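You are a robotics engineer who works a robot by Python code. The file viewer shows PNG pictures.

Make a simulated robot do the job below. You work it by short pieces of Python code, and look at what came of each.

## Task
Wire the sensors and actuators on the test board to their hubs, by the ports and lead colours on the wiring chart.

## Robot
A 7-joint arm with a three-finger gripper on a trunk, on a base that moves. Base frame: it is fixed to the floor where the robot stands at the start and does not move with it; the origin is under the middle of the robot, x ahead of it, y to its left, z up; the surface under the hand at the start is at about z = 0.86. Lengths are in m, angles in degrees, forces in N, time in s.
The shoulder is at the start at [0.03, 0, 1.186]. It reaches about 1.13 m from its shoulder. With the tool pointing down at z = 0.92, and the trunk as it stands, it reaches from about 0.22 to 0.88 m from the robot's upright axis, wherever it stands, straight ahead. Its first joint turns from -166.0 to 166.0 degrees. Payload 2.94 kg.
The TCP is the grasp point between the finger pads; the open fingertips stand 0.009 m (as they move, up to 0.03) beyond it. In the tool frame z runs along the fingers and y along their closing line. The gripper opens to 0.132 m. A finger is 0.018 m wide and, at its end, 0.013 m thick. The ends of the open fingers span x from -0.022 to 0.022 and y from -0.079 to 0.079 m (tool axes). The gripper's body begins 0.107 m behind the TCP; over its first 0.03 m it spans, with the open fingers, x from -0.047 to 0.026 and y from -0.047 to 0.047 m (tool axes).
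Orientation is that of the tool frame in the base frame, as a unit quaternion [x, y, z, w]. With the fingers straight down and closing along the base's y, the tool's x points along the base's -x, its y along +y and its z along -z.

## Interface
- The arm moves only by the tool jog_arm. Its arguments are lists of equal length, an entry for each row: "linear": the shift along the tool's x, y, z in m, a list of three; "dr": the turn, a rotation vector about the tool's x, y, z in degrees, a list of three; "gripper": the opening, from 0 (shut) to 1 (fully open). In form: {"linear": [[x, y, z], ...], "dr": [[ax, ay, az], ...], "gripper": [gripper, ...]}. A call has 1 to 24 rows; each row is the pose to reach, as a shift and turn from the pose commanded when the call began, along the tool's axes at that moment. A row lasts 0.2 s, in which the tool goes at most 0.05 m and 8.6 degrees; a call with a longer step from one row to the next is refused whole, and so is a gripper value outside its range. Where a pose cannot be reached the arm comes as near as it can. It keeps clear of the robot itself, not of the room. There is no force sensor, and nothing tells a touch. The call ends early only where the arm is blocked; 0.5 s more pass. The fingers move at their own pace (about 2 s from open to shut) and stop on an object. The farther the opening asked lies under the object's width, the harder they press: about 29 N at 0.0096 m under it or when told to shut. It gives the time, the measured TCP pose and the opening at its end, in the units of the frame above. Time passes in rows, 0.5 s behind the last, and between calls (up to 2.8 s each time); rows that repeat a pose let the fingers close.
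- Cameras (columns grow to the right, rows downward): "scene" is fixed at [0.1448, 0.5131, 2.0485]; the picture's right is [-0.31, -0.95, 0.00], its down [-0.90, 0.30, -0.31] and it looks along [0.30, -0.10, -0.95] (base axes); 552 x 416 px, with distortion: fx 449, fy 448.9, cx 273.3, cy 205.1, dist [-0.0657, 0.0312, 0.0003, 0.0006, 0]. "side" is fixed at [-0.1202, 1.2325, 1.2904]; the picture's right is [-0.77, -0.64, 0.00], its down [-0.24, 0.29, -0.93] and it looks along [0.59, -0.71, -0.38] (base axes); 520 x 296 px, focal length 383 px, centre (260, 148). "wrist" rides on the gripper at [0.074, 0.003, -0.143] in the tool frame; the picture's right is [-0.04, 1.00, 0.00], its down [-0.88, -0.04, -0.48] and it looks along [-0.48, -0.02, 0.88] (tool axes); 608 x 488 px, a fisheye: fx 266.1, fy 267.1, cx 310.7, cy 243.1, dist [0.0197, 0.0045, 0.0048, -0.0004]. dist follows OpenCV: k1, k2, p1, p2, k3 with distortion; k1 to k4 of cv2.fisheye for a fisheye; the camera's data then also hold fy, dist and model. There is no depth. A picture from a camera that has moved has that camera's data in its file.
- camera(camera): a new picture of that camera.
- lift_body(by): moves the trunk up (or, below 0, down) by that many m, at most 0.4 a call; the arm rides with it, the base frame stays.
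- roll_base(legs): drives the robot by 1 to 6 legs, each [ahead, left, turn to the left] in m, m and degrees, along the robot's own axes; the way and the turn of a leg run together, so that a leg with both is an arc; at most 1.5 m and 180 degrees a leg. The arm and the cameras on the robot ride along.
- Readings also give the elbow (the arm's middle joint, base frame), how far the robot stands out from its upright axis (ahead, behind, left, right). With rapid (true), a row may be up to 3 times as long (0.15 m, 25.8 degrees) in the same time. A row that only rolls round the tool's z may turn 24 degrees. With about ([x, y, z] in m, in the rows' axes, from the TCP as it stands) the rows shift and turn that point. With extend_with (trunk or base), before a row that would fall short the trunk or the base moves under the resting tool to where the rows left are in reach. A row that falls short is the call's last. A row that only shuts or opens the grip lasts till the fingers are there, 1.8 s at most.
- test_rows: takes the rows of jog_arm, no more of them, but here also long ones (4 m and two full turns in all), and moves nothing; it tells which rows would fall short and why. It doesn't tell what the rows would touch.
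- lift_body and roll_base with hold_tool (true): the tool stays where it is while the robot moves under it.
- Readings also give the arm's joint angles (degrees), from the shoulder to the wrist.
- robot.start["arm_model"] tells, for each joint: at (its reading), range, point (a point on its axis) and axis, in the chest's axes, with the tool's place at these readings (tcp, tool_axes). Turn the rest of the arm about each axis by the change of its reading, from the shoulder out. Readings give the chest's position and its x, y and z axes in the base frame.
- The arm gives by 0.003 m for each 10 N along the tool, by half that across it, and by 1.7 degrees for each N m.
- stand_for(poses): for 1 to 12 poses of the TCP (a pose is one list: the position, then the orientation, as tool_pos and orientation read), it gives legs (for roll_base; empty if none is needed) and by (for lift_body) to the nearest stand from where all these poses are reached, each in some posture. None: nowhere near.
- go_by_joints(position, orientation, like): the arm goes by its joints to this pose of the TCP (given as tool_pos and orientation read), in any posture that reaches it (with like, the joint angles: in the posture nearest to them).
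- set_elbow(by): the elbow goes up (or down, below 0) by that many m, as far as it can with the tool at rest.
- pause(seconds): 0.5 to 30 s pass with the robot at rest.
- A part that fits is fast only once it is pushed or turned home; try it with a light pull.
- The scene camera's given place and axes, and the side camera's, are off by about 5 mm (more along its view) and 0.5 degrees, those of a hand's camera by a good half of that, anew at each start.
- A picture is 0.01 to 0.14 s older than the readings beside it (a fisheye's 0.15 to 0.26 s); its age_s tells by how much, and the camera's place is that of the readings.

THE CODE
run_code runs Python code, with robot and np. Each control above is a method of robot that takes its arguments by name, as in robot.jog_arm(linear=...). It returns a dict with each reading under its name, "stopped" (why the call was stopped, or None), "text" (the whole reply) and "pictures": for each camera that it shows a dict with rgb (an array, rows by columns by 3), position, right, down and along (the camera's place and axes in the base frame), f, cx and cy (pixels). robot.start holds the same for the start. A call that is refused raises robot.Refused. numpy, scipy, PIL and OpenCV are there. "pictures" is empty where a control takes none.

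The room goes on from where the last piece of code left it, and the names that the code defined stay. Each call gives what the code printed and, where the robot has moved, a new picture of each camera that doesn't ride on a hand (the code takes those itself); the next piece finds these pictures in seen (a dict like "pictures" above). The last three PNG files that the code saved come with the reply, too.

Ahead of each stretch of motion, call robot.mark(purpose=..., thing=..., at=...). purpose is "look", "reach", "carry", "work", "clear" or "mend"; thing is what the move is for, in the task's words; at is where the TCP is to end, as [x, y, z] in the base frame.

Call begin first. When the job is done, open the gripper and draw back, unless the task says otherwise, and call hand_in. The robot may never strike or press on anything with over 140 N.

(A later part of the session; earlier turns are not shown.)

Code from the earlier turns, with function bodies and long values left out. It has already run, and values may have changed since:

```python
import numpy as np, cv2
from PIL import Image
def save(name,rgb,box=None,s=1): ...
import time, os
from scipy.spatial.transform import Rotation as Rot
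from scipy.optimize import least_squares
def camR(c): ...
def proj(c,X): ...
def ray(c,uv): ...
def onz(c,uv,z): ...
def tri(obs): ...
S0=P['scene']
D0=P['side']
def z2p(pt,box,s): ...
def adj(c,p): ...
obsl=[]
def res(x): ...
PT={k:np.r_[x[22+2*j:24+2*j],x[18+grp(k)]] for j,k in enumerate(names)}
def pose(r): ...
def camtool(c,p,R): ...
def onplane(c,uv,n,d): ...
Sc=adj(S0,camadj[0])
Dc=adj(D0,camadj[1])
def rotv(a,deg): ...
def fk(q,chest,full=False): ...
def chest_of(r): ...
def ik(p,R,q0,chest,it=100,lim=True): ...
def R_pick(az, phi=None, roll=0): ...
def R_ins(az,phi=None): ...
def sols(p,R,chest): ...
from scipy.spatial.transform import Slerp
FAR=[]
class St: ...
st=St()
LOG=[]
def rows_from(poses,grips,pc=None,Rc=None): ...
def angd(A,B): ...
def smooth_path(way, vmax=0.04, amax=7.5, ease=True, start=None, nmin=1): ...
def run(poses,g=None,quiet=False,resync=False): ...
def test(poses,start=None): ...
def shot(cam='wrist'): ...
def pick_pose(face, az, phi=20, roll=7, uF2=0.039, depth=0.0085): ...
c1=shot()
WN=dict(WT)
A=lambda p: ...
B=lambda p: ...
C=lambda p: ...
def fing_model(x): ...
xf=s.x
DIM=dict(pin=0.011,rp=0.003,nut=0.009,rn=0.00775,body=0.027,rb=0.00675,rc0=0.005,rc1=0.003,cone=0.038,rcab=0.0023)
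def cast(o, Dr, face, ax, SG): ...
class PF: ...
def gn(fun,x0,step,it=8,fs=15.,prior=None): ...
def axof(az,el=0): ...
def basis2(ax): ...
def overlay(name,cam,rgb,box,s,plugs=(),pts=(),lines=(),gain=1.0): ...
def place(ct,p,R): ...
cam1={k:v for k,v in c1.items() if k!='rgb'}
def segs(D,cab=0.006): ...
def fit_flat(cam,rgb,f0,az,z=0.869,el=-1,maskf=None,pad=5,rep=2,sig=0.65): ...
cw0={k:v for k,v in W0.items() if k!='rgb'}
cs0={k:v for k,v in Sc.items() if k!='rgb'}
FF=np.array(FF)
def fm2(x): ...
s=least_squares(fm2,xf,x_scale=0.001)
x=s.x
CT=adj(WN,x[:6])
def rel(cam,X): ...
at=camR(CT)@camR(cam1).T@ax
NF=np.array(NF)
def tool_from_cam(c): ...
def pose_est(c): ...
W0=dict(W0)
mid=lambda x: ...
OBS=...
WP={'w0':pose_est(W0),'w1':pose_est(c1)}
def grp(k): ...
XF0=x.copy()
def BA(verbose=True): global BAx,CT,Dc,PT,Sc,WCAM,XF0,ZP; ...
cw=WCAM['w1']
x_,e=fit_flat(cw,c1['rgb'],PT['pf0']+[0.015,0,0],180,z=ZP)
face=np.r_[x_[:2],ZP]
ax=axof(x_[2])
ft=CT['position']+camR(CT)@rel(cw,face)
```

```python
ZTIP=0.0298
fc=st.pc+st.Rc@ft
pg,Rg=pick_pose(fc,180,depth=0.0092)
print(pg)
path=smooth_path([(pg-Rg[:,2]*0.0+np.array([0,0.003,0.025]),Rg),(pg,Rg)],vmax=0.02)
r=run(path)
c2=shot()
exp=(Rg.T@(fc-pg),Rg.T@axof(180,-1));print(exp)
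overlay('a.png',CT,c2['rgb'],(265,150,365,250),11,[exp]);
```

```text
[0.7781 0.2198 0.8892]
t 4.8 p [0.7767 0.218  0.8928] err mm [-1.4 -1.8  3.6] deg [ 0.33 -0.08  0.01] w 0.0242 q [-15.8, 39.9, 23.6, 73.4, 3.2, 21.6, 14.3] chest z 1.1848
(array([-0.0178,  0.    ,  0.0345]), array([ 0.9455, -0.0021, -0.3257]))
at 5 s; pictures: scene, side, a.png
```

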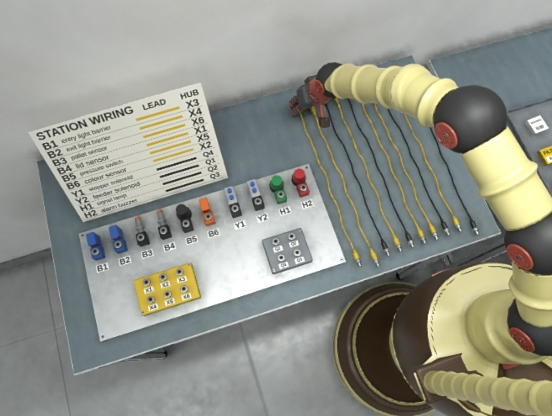

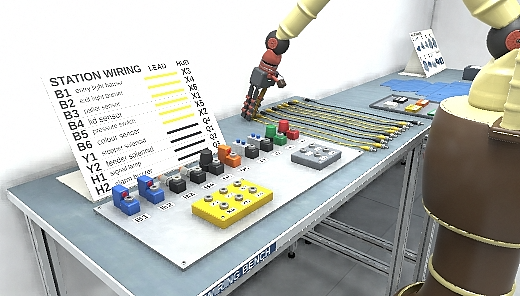

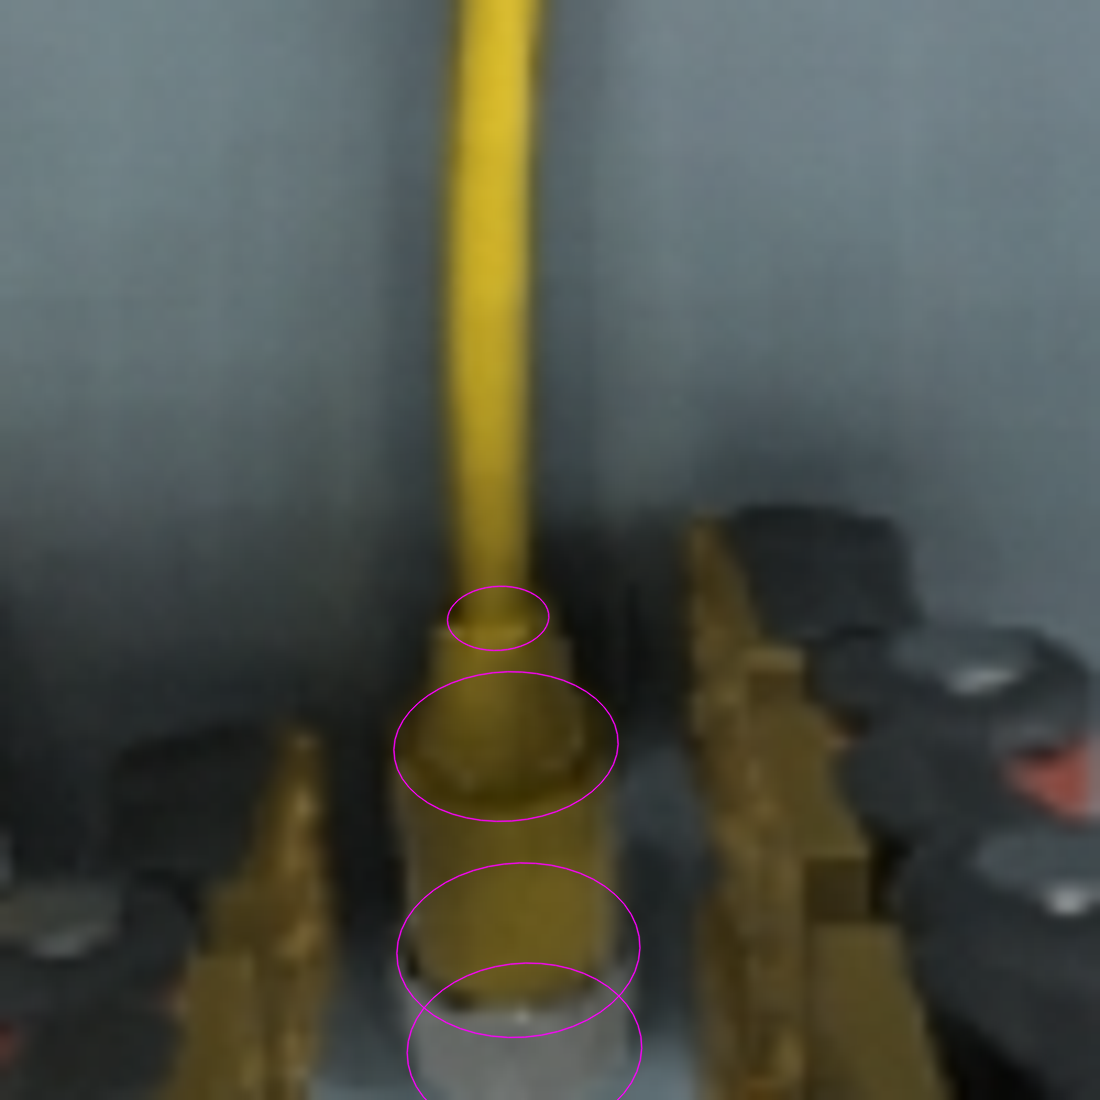

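```python
pe,Re=pose_est(c2);print(pe,pose(c2['r'])[0],tool_from_cam(c2)[0],'prev',pose_est(c1)[0],LOG[0][0])
cam2=place(CT,pe,Re);WP['w2']=(pe,Re)
pl=[]
for i in range(10):
    f0=PT['pf%d'%i]+[0.015,0,0]
    uv=proj(cam2,f0)[0]
    if i in(1,) or np.hypot(uv[0]-310,uv[1]-243)>295: continue
    a,e=fit_flat(cam2,c2['rgb'],f0,180,z=ZP,pad=3);print(i,a,f0,e);pl.append((np.r_[a[:2],ZP],axof(a[2],-1)))
    OBS.append(('pf%d'%i,'w2',proj(cam2,pl[-1][0]+0.015*pl[-1][1])[0],0.3))
BA()
overlay('a.png',cam2,c2['rgb'],(0,100,400,320),3.5,pl,gain=1.5);
overlay('b.png',CT,c2['rgb'],(265,180,365,280),11,[],gain=2.0);
```

```text
[0.7765 0.2177 0.8932] [0.7767 0.218  0.8928] [0.7763 0.2174 0.8936] prev [0.7738 0.2156 0.9562] [0.7753 0.2181 0.9551]
0 [  0.8066   0.2213 180.962 ] [0.8047 0.2209 0.8641] 11.829642514827267
2 [  0.8091   0.1368 179.0228] [0.8074 0.1371 0.8641] 8.63505784047861
3 [  0.8092   0.1005 179.9311] [0.8074 0.1008 0.8641] 9.302842311819136
4 [  0.8087   0.0655 180.6758] [0.8073 0.065  0.8641] 9.11445189765179
5 [  0.8092   0.0279 180.0182] [0.8073 0.0282 0.8641] 12.921692822867861
6 [  0.8091  -0.0076 181.4707] [ 0.8073 -0.0079  0.8641] 14.813289149623328
7 [  0.8103  -0.0464 187.8878] [ 0.8073 -0.043   0.8641] 16.904518075474158
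8 [  0.8091  -0.0801 180.9613] [ 0.8074 -0.0799  0.8641] 11.041118398037117
rms 0.6520480604519806 mount [3.0875 0.7369 2.3867] [0.3827 0.3196 0.5136] [0.0887 0.1801 0.0369] [0.0908 0.1369 0.0885] ztip 0.029771987348935738
[-1.564   4.0728 -3.9049] [-0.4671 -0.2938  0.0443]
[-2.006  -0.3527  0.8278] [-0.2931  0.0308  0.1321]
z [0.8981 0.8963 0.8642 0.8641] [0.0012 0.0012 0.0017 0.001 ]
w0 [ 0.3778 -0.5849  0.1413] [ 0.006  -0.0664 -0.0555]
w1 [0.2684 0.6668 0.0294] [-0.0378 -0.0014 -0.0298]
w2 [-0.6103 -0.1299 -0.1152] [ 0.0305  0.0062 -0.0075]
at 5 s; pictures: a.png, b.png
```

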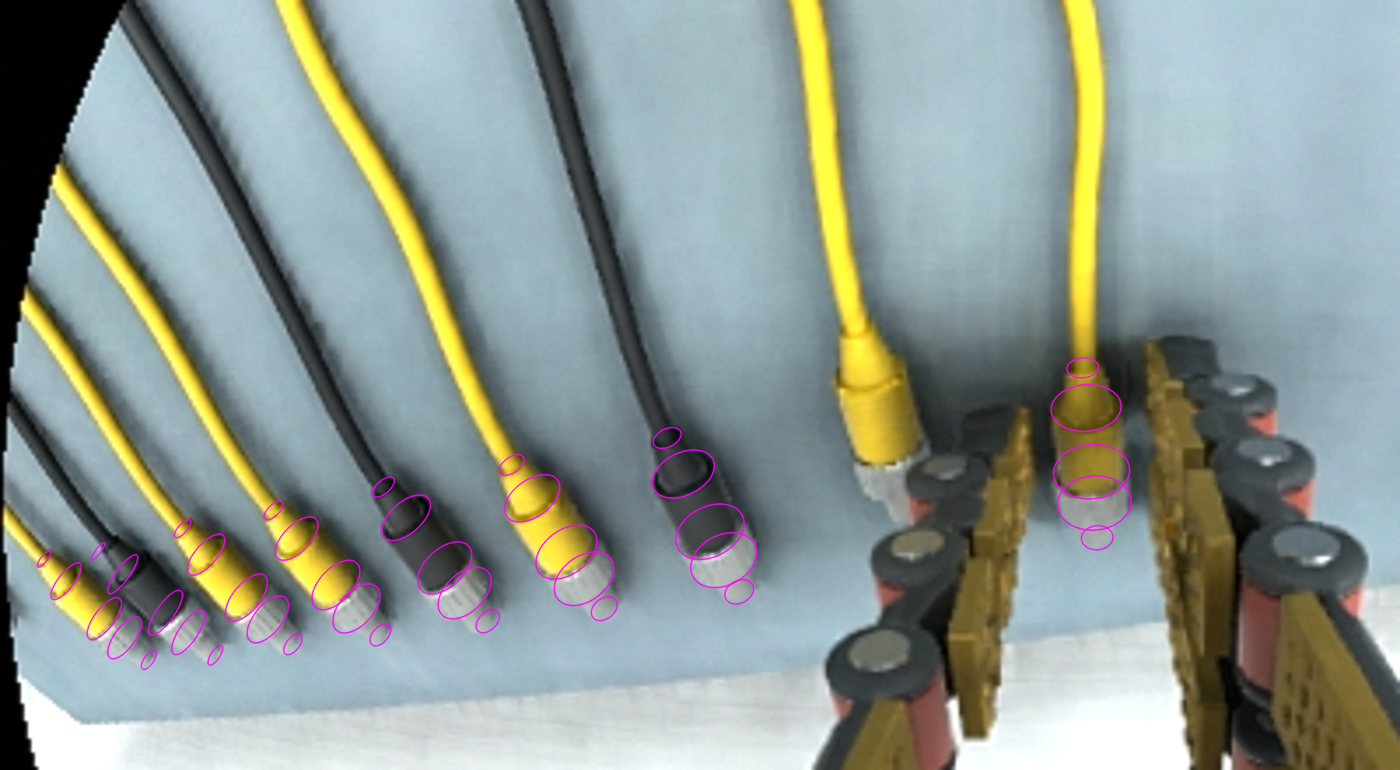

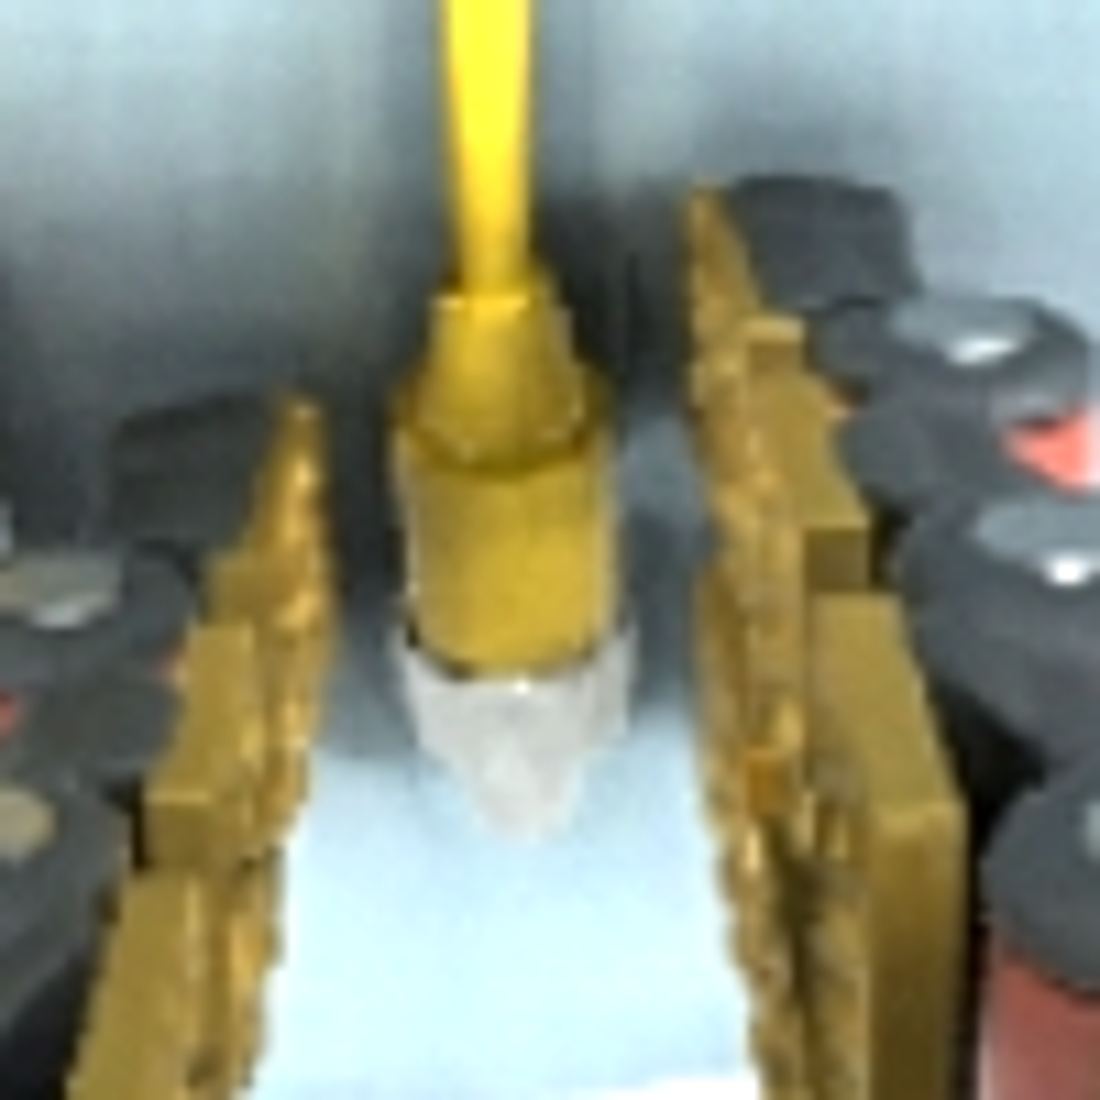

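```python
r=run([(st.pc+[0,0,0.0015],st.Rc)]*1,g=0.0)
c3=shot();print(pose_est(c3)[0])
if r['width']>0.016:
    r=run([(st.pc,st.Rc)],g=0.0);c3=shot();print(pose_est(c3)[0])
overlay('a.png',CT,c3['rgb'],(265,180,365,280),11,[],gain=2.0);
```

```text
t 5.9 p [0.7777 0.2183 0.8924] err mm [-0.4 -1.5  1.7] deg [ 0.33 -0.08  0.01] w 0.0133 q [-15.8, 39.9, 23.6, 73.4, 3.4, 21.5, 14.1] chest z 1.1856
[0.7772 0.2179 0.8924]
at 6 s; pictures: scene, side, a.png
```

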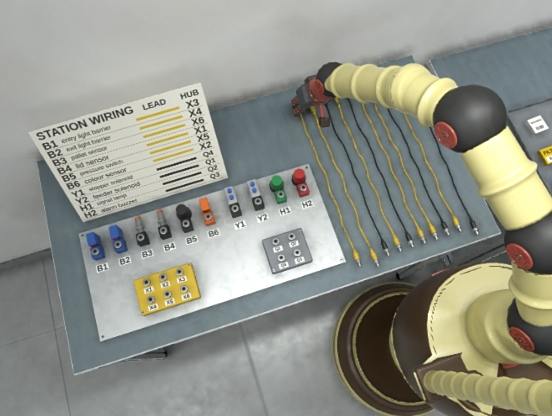

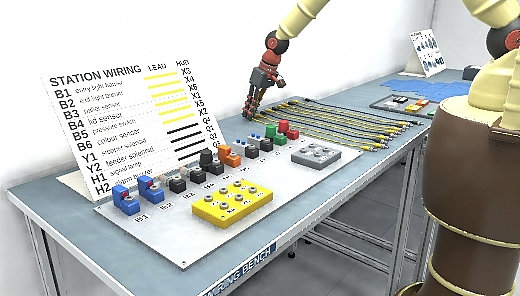

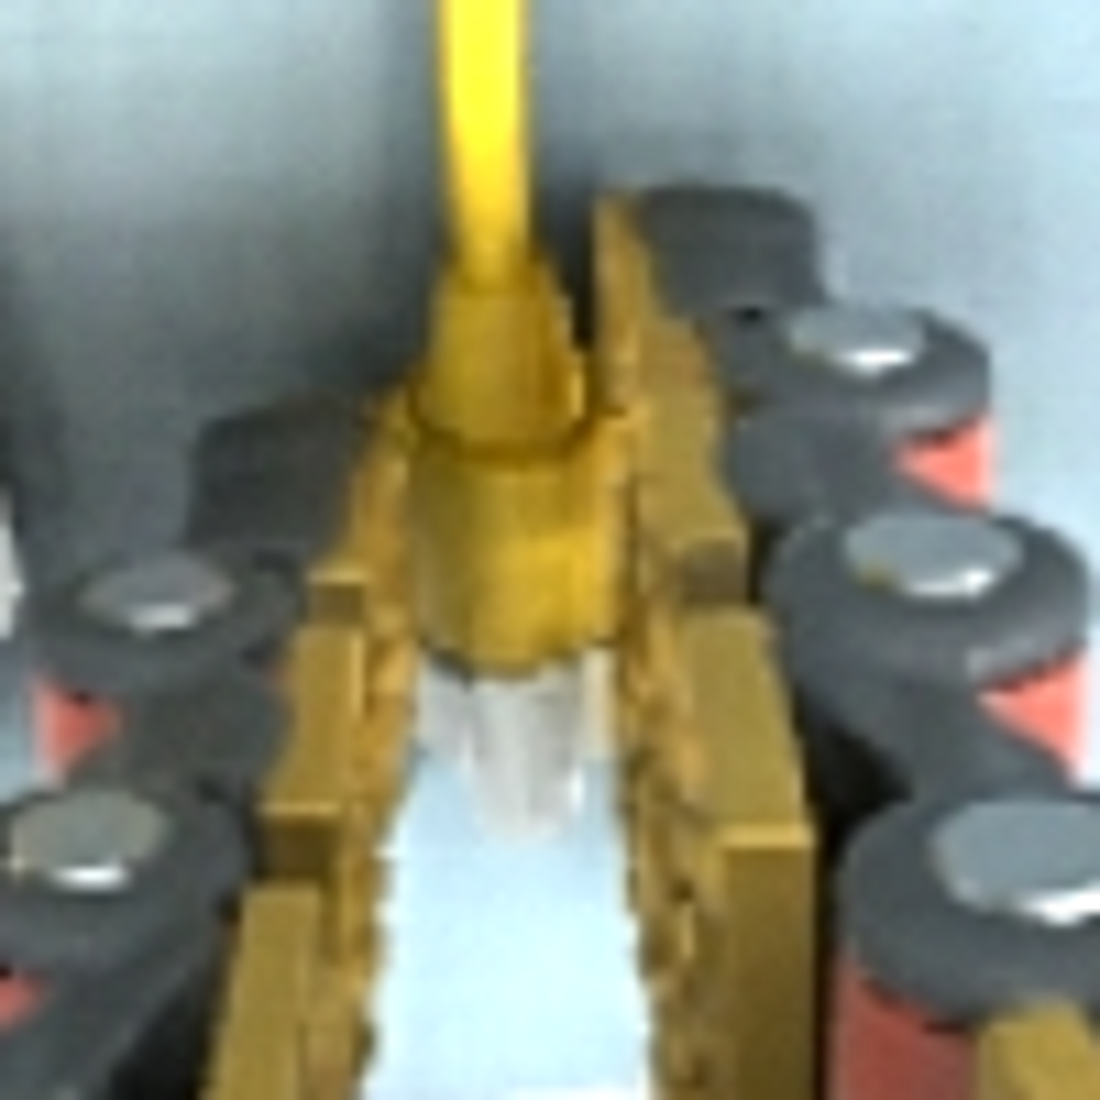

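```python
robot.mark(purpose='carry',thing='yellow lead, first plug',at=[0.52,0.69,0.93])
path=smooth_path([(st.pc+[-0.01,0,0.05],st.Rc),(np.array([0.60,0.24,1.14]),R_pick(235,10))],vmax=0.035)
print(len(path),test(path))
r=run(path)
c4=shot();s4=shot('scene');d4=shot('side')
overlay('a.png',CT,c4['rgb'],(0,0,608,488),2,[]);
save('b.png',d4['rgb'],(200,0,440,170),5)
overlay('c.png',CT,c4['rgb'],(265,180,365,280),9,[],gain=1.5);
```

```text
11 every row is in reach
t 9.3 p [0.6006 0.239  1.1414] err mm [ 0.6 -1.   1.4] deg [ 0.07  0.08 -0.11] w 0.0128 q [-20.2, 11.5, 18.8, 89.3, 7.2, 52.0, -38.6] chest z 1.1848
at 10 s; pictures: scene, side, a.png, b.png, c.png
```

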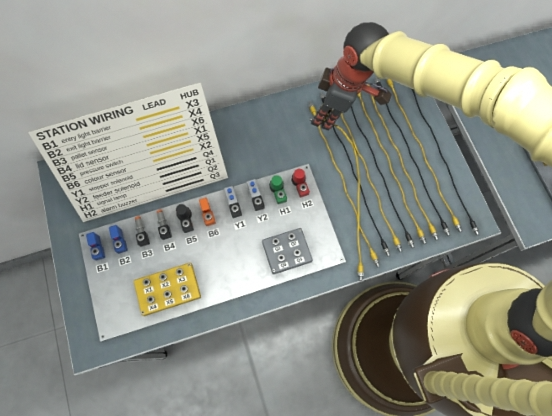

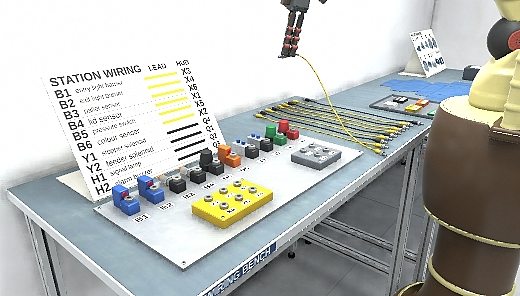

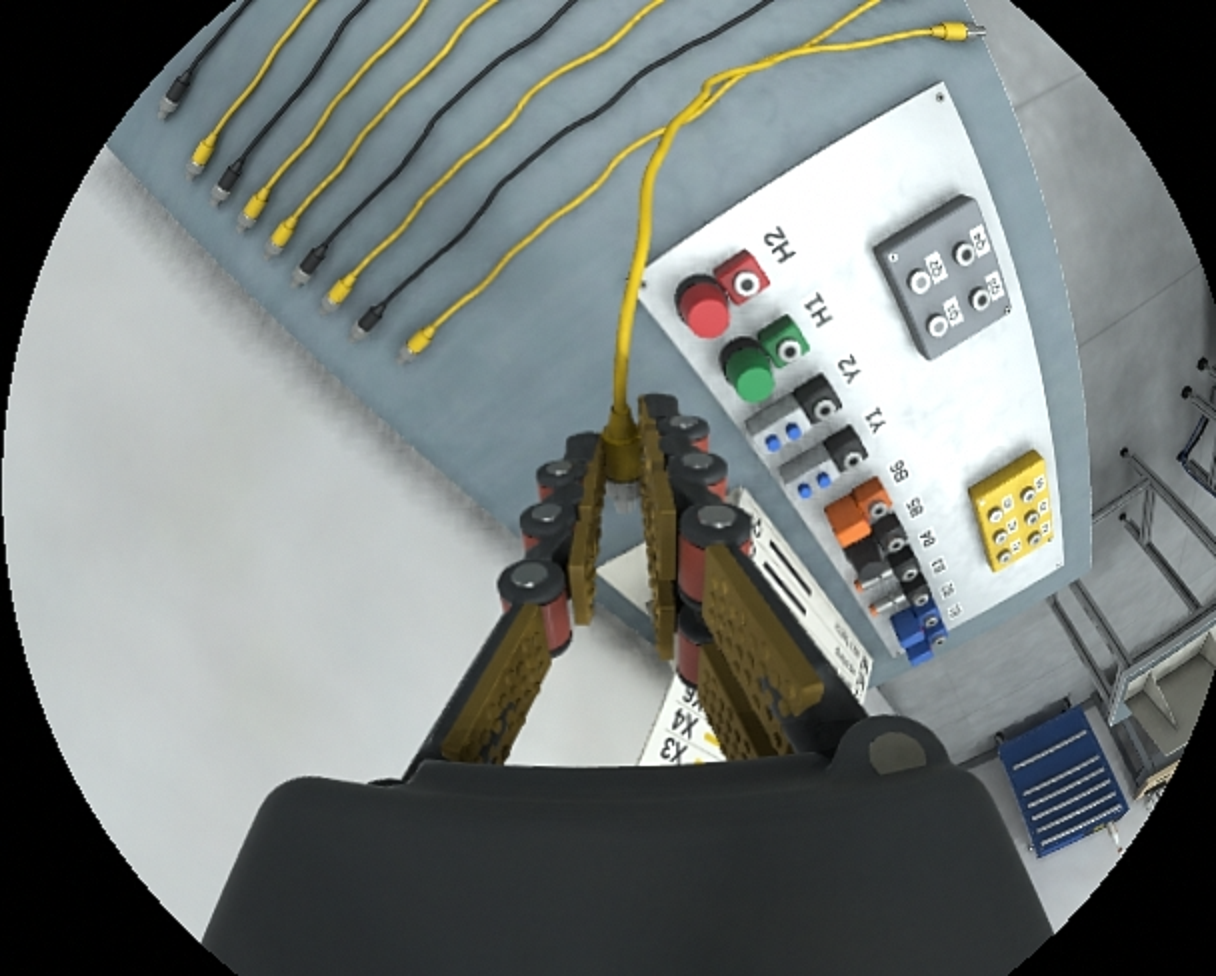

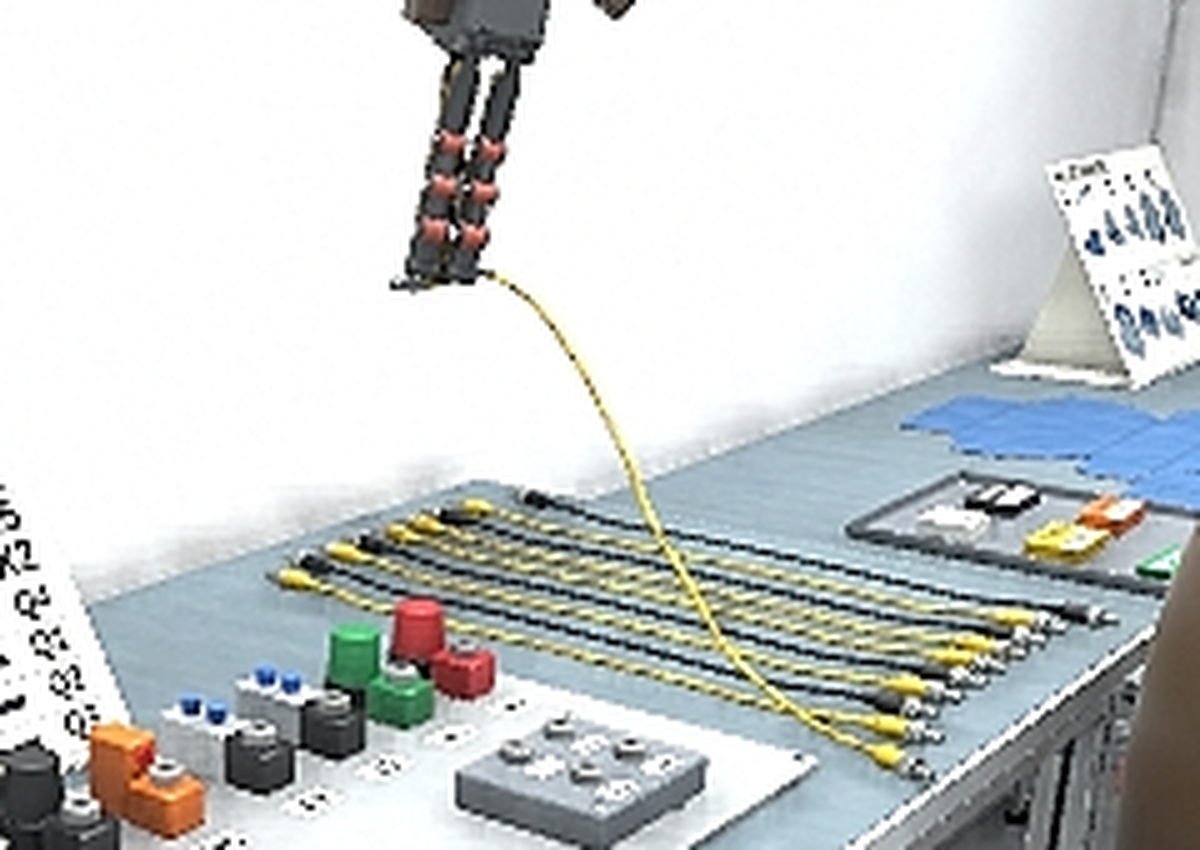

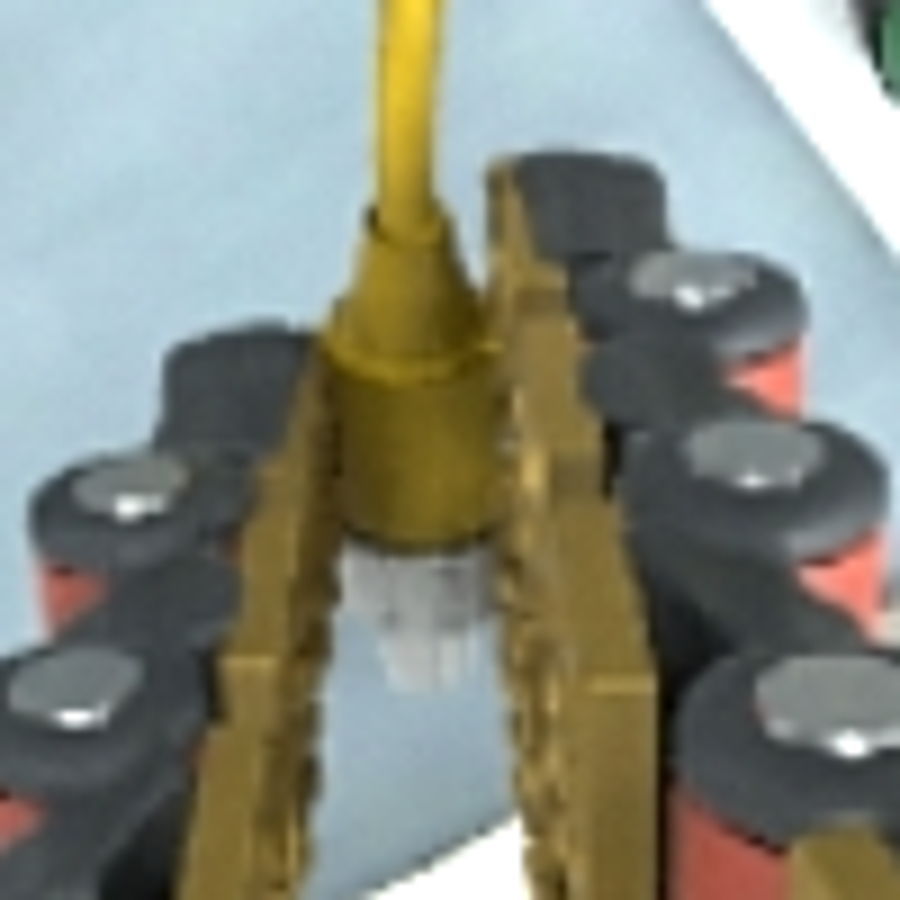

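```python
def nocam(c): return {k:v for k,v in c.items() if k not in('rgb','r')}
cam4=place(CT,*pose_est(c4))
wpts=[z2p(p,(0,0),2) for p in [(621,405),(622,370),(628,320),(636,280),(643,230),(647,190),(657,155),(675,124),(700,101),(708,83),(735,73),(765,63),(800,52),(850,46),(890,38),(935,32)]]
spts=np.array([z2p(p,(200,0),5) for p in [(485,273),(510,283),(535,303),(557,335),(580,372),(603,415),(625,455),(640,497),(660,545),(685,585),(710,625),(740,665),(775,695),(810,720),(845,740),(868,750)]])
from scipy.interpolate import interp1d
sd_=interp1d(np.linspace(0,1,len(spts)),spts,axis=0)(np.linspace(0,1,400));Ds=ray(Dc,sd_)
pts=[]
for uv in wpts:
    d=ray(cam4,uv)[0];n=np.cross(Ds,d);dist=np.abs(n@(Dc['position']-cam4['position']))/np.linalg.norm(n,axis=1)
    j=np.argmin(dist);X,e=tri([(cam4,uv),(Dc,sd_[j])]);pts.append(X);print(X,j,round(dist[j]*1000,1),proj(Sc,X)[0].round())
pts=np.array(pts);print(np.linalg.norm(np.diff(pts,axis=0),axis=1).sum())
save('a.png',s4['rgb'],(290,80,420,290),5)
```

```text
[0.5856 0.2228 1.115 ] 0 13.2 [332. 124.]
[0.5834 0.2177 1.1119] 0 2.5 [334. 125.]
[0.5737 0.2077 1.1064] 21 0.2 [339. 129.]
[0.565  0.2005 1.0992] 39 0.3 [343. 133.]
[0.5543 0.1911 1.0852] 63 0.0 [347. 138.]
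[0.5454 0.183  1.0686] 84 0.1 [351. 143.]
[0.5346 0.1763 1.0503] 105 0.1 [354. 150.]
[0.5196 0.1718 1.0257] 130 0.2 [356. 159.]
[0.5016 0.1707 1.0015] 157 0.2 [357. 169.]
[0.4883 0.1666 0.9716] 187 0.0 [358. 177.]
[0.4669 0.1709 0.9422] 216 0.2 [358. 189.]
[0.4426 0.1762 0.92  ] 244 0.1 [358. 201.]
[0.4101 0.1831 0.8926] 280 0.1 [358. 216.]
[0.3694 0.1978 0.8761] 316 0.1 [357. 233.]
[0.333  0.2074 0.8667] 351 0.3 [358. 247.]
[0.294  0.2194 0.8639] 399 0.1 [359. 263.]
0.4287558986258402
at 10 s; pictures: a.png
```

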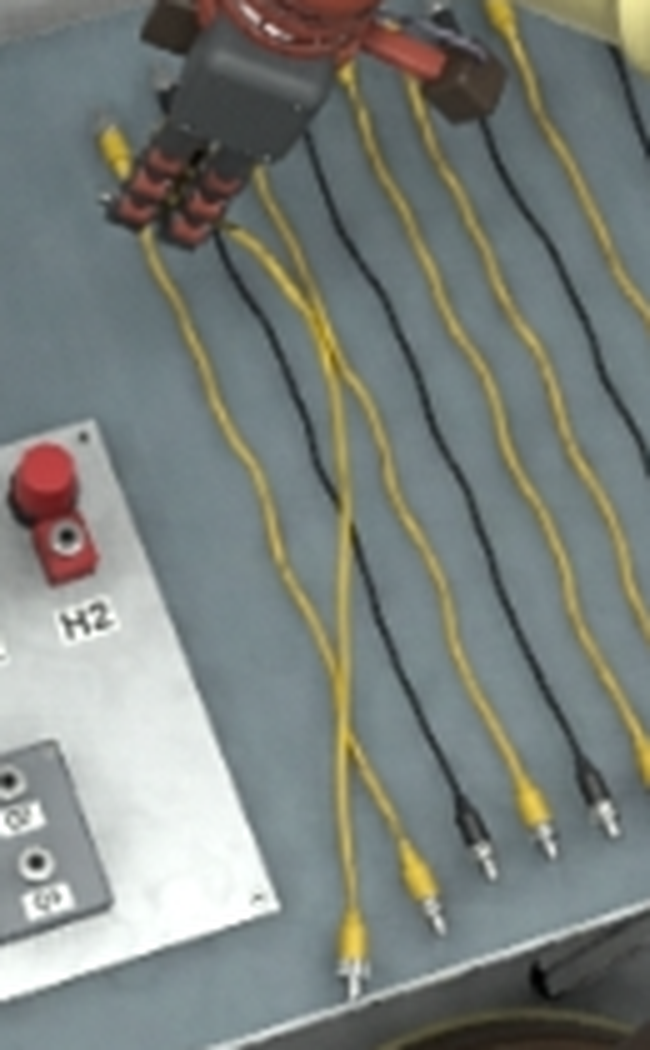

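```python
ZTAB=0.858;ZB=0.863
BOX=[(0.253,0.867,-0.19,1.0,ZTAB),(0.309,0.609,0.252,0.922,ZB),(0.345,0.435,0.655,0.790,0.891),(0.345,0.435,0.348,0.442,0.891)]
for k in ['B1','B2','B3','B4','B5','B6','Y1','Y2','H1','H2']:
    X=PT[k];BOX.append((X[0]-.015,X[0]+.015,X[1]-.014,X[1]+.014,0.895));BOX.append((X[0]+.016,X[0]+.05,X[1]-.013,X[1]+.013,0.915 if k not in('B3','B4','Y1','Y2') else .893))
BOX=np.array(BOX)
def sdf(Pn,extra=None):
    lo=np.c_[BOX[:,0],BOX[:,2],np.full(len(BOX),0.8)];hi=np.c_[BOX[:,1],BOX[:,3],BOX[:,4]]
    c=(lo+hi)/2;h=(hi-lo)/2;d=Pn[:,None]-c;q=np.abs(d)-h;qp=np.maximum(q,0);out=np.linalg.norm(qp,axis=2);ins=np.minimum(q.max(2),0)
    D=out+ins;j=D.argmin(1);i=np.arange(len(Pn));n=qp[i,j]*np.sign(d[i,j]);z=out[i,j]<1e-9
    n[z]=0;a=q[i,j].argmax(1);n[z,a[z]]=np.sign(d[i,j][z,a[z]]);n/=np.linalg.norm(n,axis=1)[:,None];D=D[i,j]
    if extra is not None and len(extra):
        e=Pn[:,None]-extra[None,:,:3];de=np.linalg.norm(e,axis=2);De=de-extra[None,:,3];k=De.argmin(1);m=De[i,k]<D
        D=np.where(m,De[i,k],D);n[m]=(e[i,k]/de[i,k][:,None])[m]
    return D,n
class Rod:
    def __init__(s,Lg=0.07,mp=0.3,L=0.435,N=16,tw=1.0,mu=0.6):
        s.N=N;s.l=L/N;s.len=np.r_[np.full(N,s.l),0.05];k=Lg**3/s.l;s.K=np.tile([tw*k,k,k],(N+1,1)).astype(float);s.K[0]*=2;s.K[-1]*=2
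        s.si=np.r_[np.repeat(np.arange(N),2),N,N,N];s.sf=np.r_[np.tile([.25,.75],N),.22,.72,.97];s.rad=np.r_[np.full(2*N,.0023),.007,.008,.004]
        s.w=np.r_[np.full(2*N,s.l/2),mp*.4,mp*.6,0];s.mu=mu;s.tgt=None;s.extra=None;s.rest=np.zeros((N+1,3))
    def geom(s,R):
        d=R[:,:,0]*s.len[:,None];J=s.p0+np.r_[np.zeros((1,3)),np.cumsum(d,0)];return J,J[s.si]+d[s.si]*s.sf[:,None]
    def energy(s,R,full=False):
        J,X=s.geom(R);Rp=np.r_[s.R0[None],R[:-1]];ph=Rot.from_matrix(np.einsum('nji,njk->nik',Rp,R)).as_rotvec()-s.rest
        D,n=sdf(X,s.extra);pen=np.maximum(s.rad-D,0);kc=300.
        E=.5*(s.K*ph**2).sum()+s.w@X[:,2]+.5*kc*(pen**2).sum()
        dx=X-s.Xa;dx-=s.na*(dx*s.na).sum(1)[:,None];m=np.sqrt((dx**2).sum(1)+1e-7);E+=s.fa@m
        if s.tgt is not None:
            ep=J[s.N]-s.tgt[0];er=Rot.from_matrix(R[-1]@s.tgt[1].T).as_rotvec();E+=.5*500*ep@ep+.5*2*er@er
        if not full:return E
        F=-kc*pen[:,None]*n+dx*(s.fa/m)[:,None];F[:,2]+=s.w
        r=X[:,None]-J[None,:-1];mask=(s.si[:,None]>=np.arange(s.N+1)[None])
        Jm=np.cross(np.eye(3)[None,None],r[:,:,None,:])*mask[:,:,None,None];Jm=Jm.reshape(len(X),-1,3)
        g=np.einsum('pdk,pk->d',Jm,F)+np.einsum('nij,nj->ni',(Rp+R)/2,s.K*ph).ravel()
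        W=kc*(pen>0)[:,None,None]*n[:,:,None]*n[:,None,:]+(s.fa/m)[:,None,None]*(np.eye(3)-s.na[:,:,None]*s.na[:,None,:])+np.eye(3)*0.02
        A=np.einsum('pdk,pkl->dpl',Jm,W).reshape(Jm.shape[1],-1);H=A@Jm.transpose(1,0,2).reshape(Jm.shape[1],-1).T
        for j in range(s.N+1):H[3*j:3*j+3,3*j:3*j+3]+=Rp[j]@np.diag(s.K[j])@Rp[j].T
        if s.tgt is not None:
            Jp=np.cross(np.eye(3)[None],(J[s.N]-J[:-1])[:,None,:]).reshape(-1,3);Jr=np.tile(np.eye(3),(s.N+1,1))
            g+=500*Jp@ep+2*Jr@er;H+=500*Jp@Jp.T+2*Jr@Jr.T
        s.pen,s.n=pen*kc,n
        return E,g,H
    def init(s,p0,R0,pts=None):
        s.p0,s.R0=p0,R0;R=[]
        if pts is None: s.R=np.tile(R0,(s.N+1,1,1))
        else:
            cs=np.r_[0,np.cumsum(np.linalg.norm(np.diff(pts,axis=0),axis=1))];Q=interp1d(cs,pts,axis=0,fill_value='extrapolate')(np.r_[0,np.cumsum(s.len)]);Rc=R0
            for d in np.diff(Q,axis=0):
                d/=np.linalg.norm(d);v=np.cross(Rc[:,0],d);a=np.arctan2(np.linalg.norm(v),Rc[:,0]@d);Rc=Rot.from_rotvec(v/(np.linalg.norm(v)+1e-12)*a).as_matrix()@Rc;R.append(Rc)
            s.R=np.array(R)
        s.J,s.X=s.geom(s.R);s.Xa=s.X.copy();s.na=np.tile([0,0,1.],(len(s.X),1));s.fa=np.zeros(len(s.X))
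    def solve(s,it=25):
        for k in range(it):
            E,g,H=s.energy(s.R,True);d=-np.linalg.solve(H,g).reshape(-1,3);cum=np.cumsum(d,0);a=min(1,0.25/np.abs(cum).max());ok=False
            for t in range(10):
                Rn=Rot.from_rotvec(cum*a).as_matrix()@s.R
                if s.energy(Rn)<E:ok=True;break
                a/=2.5
            if not ok:break
            s.R=Rn
            if np.abs(cum*a).max()<2e-4 and a==1:break
        s.energy(s.R,True);s.J,s.X=s.geom(s.R);s.Xa=s.X.copy();s.na=s.n.copy();s.fa=s.mu*np.minimum(0.5*s.pen+0.5*s.fa/max(s.mu,1e-9),0.6)*(s.pen>0)
def plugframe(p,R,ft,at):
    # cone end and frame (x along the lead) of a held plug
    y=np.array([0,1.,0]);y=y-at*(y@at);y/=np.linalg.norm(y);return p+R@(ft+at*DIM['cone']),R@np.c_[at,y,np.cross(at,y)]
FT=np.array([-0.0172,0,0.0348]);AT=np.array([0.9455,0,-0.3257])
t0=time.time()
for Lg in(0.05,0.065,0.08,0.1,0.13):
    rod=Rod(Lg=Lg);p_,R_=plugframe(*pose_est(c4),FT,AT);rod.init(p_,R_,np.r_[[p_],pts[2:],[[0.245,0.233,0.866]]]);rod.mu=0
    rod.tgt=(np.array([0.294,0.2194,0.865]),rod.R[-1].copy())
    for k in range(4):rod.solve(40)
    Jf=interp1d(np.arange(len(rod.J)),rod.J,axis=0)(np.linspace(0,len(rod.J)-1,400))
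    e=np.array([np.linalg.norm(Jf-q,axis=1).min() for q in pts]);print(Lg,np.round(e*1000),np.sqrt(np.mean(e**2)),time.time()-t0)
```

```text
0.05 [ 4.  5. 10. 17. 24. 31. 38. 43. 47. 49. 45. 42. 33. 20.  9.  1.] 0.030826349550141154 0.2961390018463135
0.065 [ 3.  2.  4.  9. 14. 20. 26. 31. 35. 37. 34. 31. 25. 15.  6.  1.] 0.022283793419058017 0.4543116092681885
0.08 [ 2.  0.  1.  3.  6. 10. 15. 18. 22. 24. 22. 20. 16.  9.  4.  1.] 0.013762664240525213 0.5460159778594971
0.1 [ 2.  2.  4.  3.  3.  4.  5.  6.  6. 11. 10.  8.  8.  3.  2.  1.] 0.0056085356336118405 0.8958702087402344
0.13 [ 2.  3.  7.  8. 11. 14. 15. 16. 13. 18. 18. 14. 13.  5.  2.  1.] 0.011464501425053139 0.9700562953948975
at 10 s; pictures: none, as the robot has not moved
```

```python
from PIL import ImageDraw
def draw(name,curves,extra_pts=(),W=900):
    # top view (x up, y left) and a front view
    s=W/1.2;im=Image.new('RGB',(W,int(s*1.25)),'white');d=ImageDraw.Draw(im)
    T=lambda X:((1.0-X[1])*s,(0.87-X[0])*s);F=lambda X:((1.0-X[1])*s,(0.7+1.35-X[2])*s)
    for b in BOX:
        d.rectangle([T((b[1],b[3])),T((b[0],b[2]))],outline='gray');d.rectangle([F((0,b[3],b[4])),F((0,b[2],0.85))],outline='gray')
    for k in PT:
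        if k[0] in'BYHXQ':x,y=T(PT[k]);d.ellipse([x-3,y-3,x+3,y+3],outline='black')
    cols=['red','blue','green','orange','purple','brown','magenta','teal','black','olive']
    for i,c in enumerate(curves):
        for f in(T,F):
            d.line([f(X) for X in c],fill=cols[i%10],width=2);d.line([f(X) for X in c[-2:]],fill=cols[i%10],width=6)
    im.save(name)
def Rup(az): # frame with x up
    c=axof(az);x=np.array([0,0,1.]);return np.c_[x,c,np.cross(x,c)]
def arch(a,b,twist=0,Lg=0.105,tw=1.0,lean=10):
    A=PT[a]+[0,0,.0375];B=PT[b]+[0,0,.0375];d=B-A;az=np.degrees(np.arctan2(d[1],d[0]));nn=axof(az+90)
    t=np.linspace(0,np.pi,30);up=np.array([0,0,1.])*np.cos(np.radians(lean))+nn*np.sin(np.radians(lean))
    for h in np.linspace(.05,.25,100):
        P_=A+np.outer((1-np.cos(t))/2,d)+np.outer(np.sin(t)*h,up)
        if np.linalg.norm(np.diff(P_,axis=0),axis=1).sum()>.435:break
    rod=Rod(Lg=Lg,tw=tw);rod.init(A,Rup(az),np.r_[P_,[B-[0,0,.05]]]);rod.mu=0;rod.rad[-3:]=-1
    Re=rotv(nn,180)@Rup(az)
    for tt in np.linspace(0,twist,max(2,int(abs(twist)/15))):
        rod.tgt=(B,rotv([0,0,1.],tt)@Re);rod.solve(60)
    for k in range(5):rod.solve(60)
    ap=rod.J[rod.N//2]-(A+B)/2;return rod,(round(ap[2],3),round(ap@nn,3))
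for a,b in [('B4','X1'),('B1','X3'),('B6','X2')]:
    for Lg in (0.09,0.105,0.12):
        print(a,b,Lg,[ (tws,arch(a,b,tws,Lg)[1]) for tws in(0,45,90,180)])
```

```text
B4 X1 0.09 [(0, (np.float64(0.024), np.float64(0.149))), (45, (np.float64(0.022), np.float64(0.148))), (90, (np.float64(0.016), np.float64(0.145))), (180, (np.float64(-0.004), np.float64(0.13)))]
B4 X1 0.105 [(0, (np.float64(0.169), np.float64(0.044))), (45, (np.float64(0.164), np.float64(0.058))), (90, (np.float64(0.153), np.float64(0.078))), (180, (np.float64(0.113), np.float64(0.115)))]
B4 X1 0.12 [(0, (np.float64(0.176), np.float64(0.0))), (45, (np.float64(0.176), np.float64(0.001))), (90, (np.float64(0.176), np.float64(0.002))), (180, (np.float64(0.176), np.float64(0.007)))]
B1 X3 0.09 [(0, (np.float64(0.04), np.float64(0.13))), (45, (np.float64(0.038), np.float64(0.129))), (90, (np.float64(0.032), np.float64(0.129))), (180, (np.float64(0.01), np.float64(0.121)))]
B1 X3 0.105 [(0, (np.float64(0.154), np.float64(0.0))), (45, (np.float64(0.154), np.float64(0.002))), (90, (np.float64(0.154), np.float64(0.006))), (180, (np.float64(0.133), np.float64(0.068)))]
B1 X3 0.12 [(0, (np.float64(0.154), np.float64(0.0))), (45, (np.float64(0.154), np.float64(0.001))), (90, (np.float64(0.155), np.float64(0.001))), (180, (np.float64(0.155), np.float64(0.003)))]
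B6 X2 0.09 [(0, (np.float64(0.034), np.float64(0.14))), (45, (np.float64(0.032), np.float64(0.139))), (90, (np.float64(0.026), np.float64(0.138))), (180, (np.float64(0.004), np.float64(0.128)))]
B6 X2 0.105 [(0, (np.float64(0.164), np.float64(0.001))), (45, (np.float64(0.164), np.float64(0.005))), (90, (np.float64(0.163), np.float64(0.022))), (180, (np.float64(0.126), np.float64(0.093)))]
B6 X2 0.12 [(0, (np.float64(0.165), np.float64(0.0))), (45, (np.float64(0.165), np.float64(0.001))), (90, (np.float64(0.165), np.float64(0.002))), (180, (np.float64(0.165), np.float64(0.004)))]
at 10 s; pictures: none, as the robot has not moved
```

```python
import copy
def tcp_of(face,R,ft=None): return (np.array(face,float)-R@(FT if ft is None else ft),R)
def simulate(rod,poses,start,sub=3,ft=None,at=None,it=12):
    ft=FT if ft is None else ft;at=AT if at is None else at
    out=[];prev=start
    for p,R in poses:
        sl=Slerp([0,1],Rot.from_matrix([prev[1],R]))
        for t in np.arange(1,sub+1)/sub:
            pp,RR=plugframe(prev[0]*(1-t)+p*t,sl(t).as_matrix(),ft,at)
            dp=pp-rod.p0;rod.p0,rod.R0=pp,RR
            rod.solve(it)
        prev=(p,R);out.append(rod.J.copy())
    return out
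def qtrack(poses,q0=None,chest=None):
    q=np.array(st.r['joint angles'] if q0 is None else q0,float);chest=chest or chest_of(st.r);out=[]
    for p,R in poses:
        q,e=ik(p,R,q,chest);out.append(np.r_[q,e*1000])
    return np.array(out)
tg=PT['B3']
way=[tcp_of([0.60,0.33,1.31],R_pick(265,-10)),tcp_of([0.52,0.48,1.24],R_ins(-40,45)),tcp_of([0.525,0.68,1.06],R_ins(10,25)),tcp_of(tg+[-0.005,0,0.06],R_ins(20,19))]
path=smooth_path(way,vmax=0.035,amax=7)
print(len(path));print(np.round(qtrack(path)[::2]))
ims=[]
for mp,nm in[(0.15,'a.png'),(0.5,'b.png')]:
    rod=Rod(Lg=0.105,mp=mp);p_,R_=plugframe(st.pc,st.Rc,FT,AT);rod.init(p_,R_,np.r_[[p_],pts[2:],[[0.245,0.233,0.866]]]);rod.solve(5)
    out=simulate(rod,path,(st.pc,st.Rc));draw(nm,out[::-1][::3][::-1]);print(out[-1][-2:])
```

```text
28
[[ -21.   13.   17.   87.    6.   56.  -39.    0.]
 [ -25.   17.   12.   78.    0.   70.  -42.    0.]
 [ -29.   23.    6.   67.   -4.   85.  -47.    0.]
 [ -33.   30.    2.   57.   -9.   97.  -53.    0.]
 [ -40.   30.    2.   57.  -17.   97.  -58.    0.]
 [ -46.   30.    4.   60.  -25.   94.  -62.    0.]
 [ -53.   30.    5.   62.  -32.   92.  -66.    0.]
 [ -58.   30.    7.   65.  -40.   89.  -70.    0.]
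 [ -63.   30.   10.   68.  -47.   82.  -71.    0.]
 [ -66.   30.   13.   72.  -56.   72.  -69.    0.]
 [ -69.   31.   17.   75.  -68.   62.  -64.    0.]
 [ -70.   34.   21.   75.  -82.   54.  -58.    0.]
 [ -70.   39.   24.   72.  -96.   51.  -50.    0.]
 [ -71.   46.   26.   66. -106.   50.  -43.    0.]]
[[0.5997 0.4017 0.8692]
 [0.6055 0.3521 0.8711]]
[[0.5885 0.3778 0.8711]
 [0.5912 0.3279 0.8688]]
at 10 s; pictures: a.png, b.png
```

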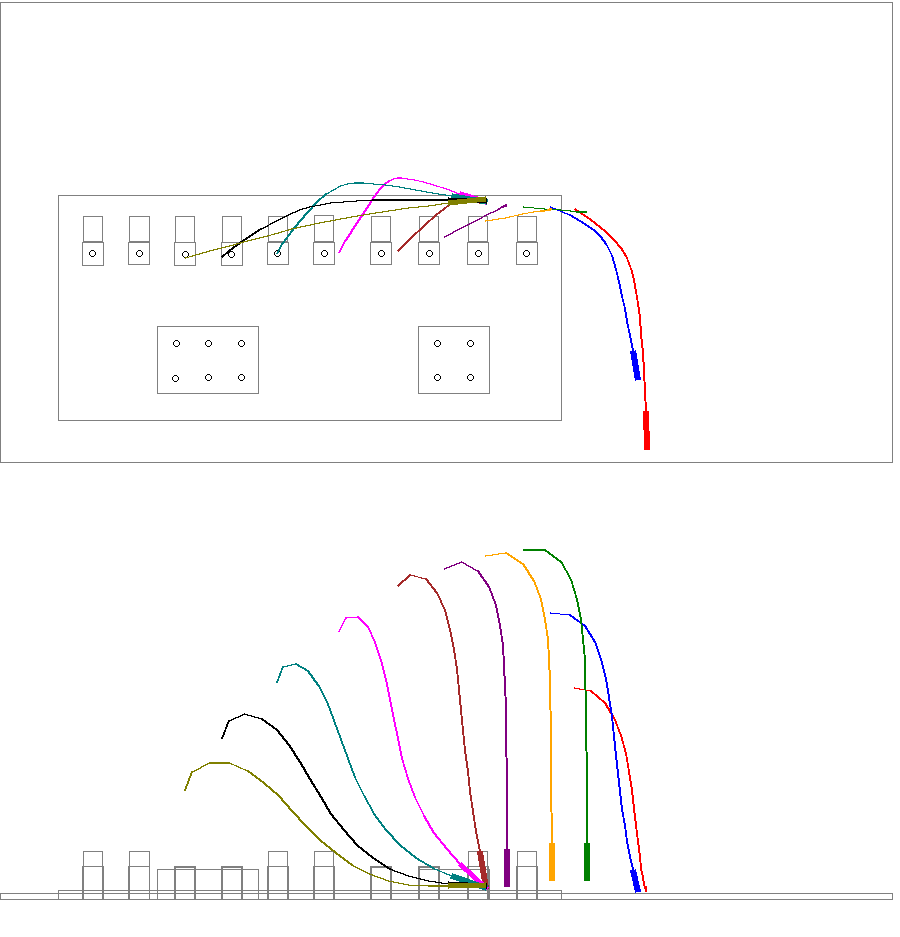

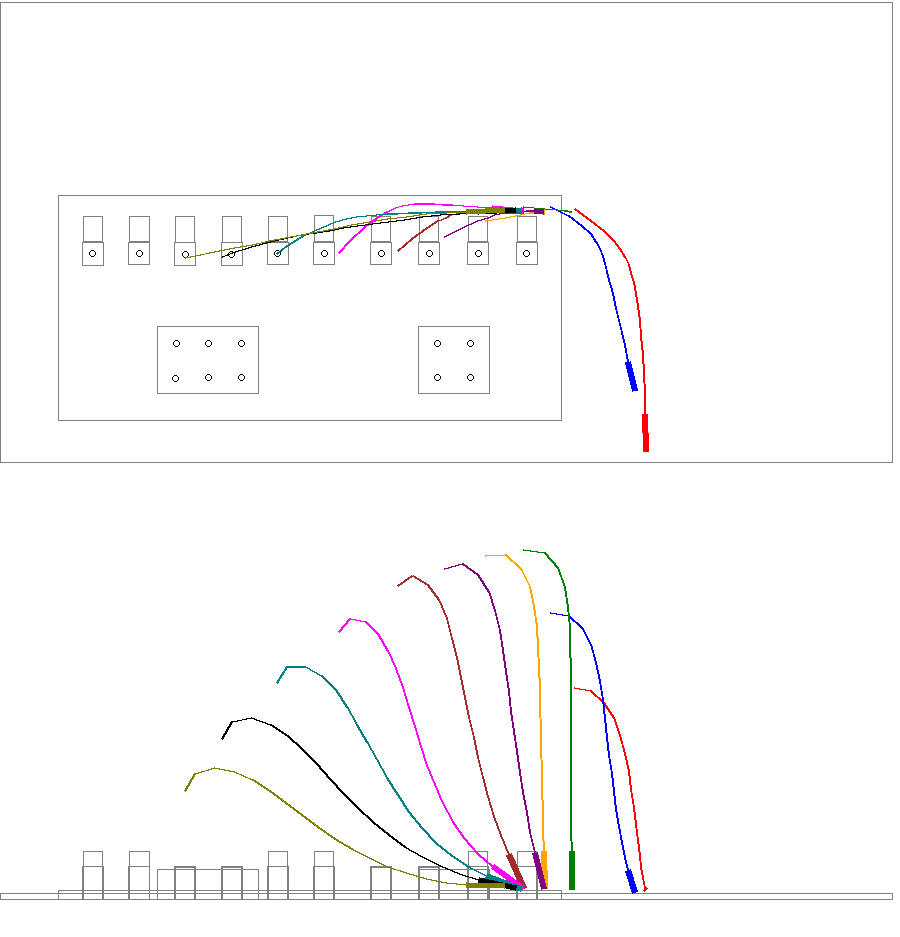

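```python
way=[tcp_of([0.525,0.35,1.295],R_pick(262,-8)),tcp_of([0.45,0.49,1.23],R_ins(-65,50)),tcp_of([0.47,0.68,1.06],R_ins(-5,28)),tcp_of(tg+[-0.005,0,0.06],R_ins(20,19))]
path=smooth_path(way,vmax=0.035,amax=7)
print(len(path));print(np.round(qtrack(path)[::3]))
for mp,Lg,nm in[(0.15,0.105,'a.png'),(0.5,0.105,'b.png'),(0.3,0.12,'c.png')]:
    rod=Rod(Lg=Lg,mp=mp);p_,R_=plugframe(st.pc,st.Rc,FT,AT);rod.init(p_,R_,np.r_[[p_],pts[2:],[[0.245,0.233,0.866]]]);rod.solve(5)
    out=simulate(rod,path,(st.pc,st.Rc));print(out[-1][-2:])
    if nm=='a.png':draw(nm,out[::-1][::3][::-1])
```

```text
27
[[-22.  12.  18.  88.   6.  55. -39.   0.]
 [-29.  14.  12.  80.  -1.  73. -40.   0.]
 [-38.  20.   6.  70.  -7.  91. -44.   0.]
 [-50.  27.   5.  64. -18.  98. -47.   0.]
 [-61.  36.   4.  58. -30. 104. -53.   0.]
 [-68.  40.   7.  59. -41.  95. -58.   0.]
 [-72.  41.  11.  63. -53.  82. -61.   0.]
 [-75.  43.  15.  66. -68.  69. -60.   0.]
 [-73.  46.  22.  68. -92.  55. -49.   0.]]
[[0.5102 0.3848 0.8696]
 [0.5084 0.3348 0.8707]]
[[0.481  0.3779 0.87  ]
 [0.4751 0.3283 0.8693]]
[[0.5072 0.3825 0.8754]
 [0.5048 0.3331 0.8679]]
at 10 s; pictures: a.png
```

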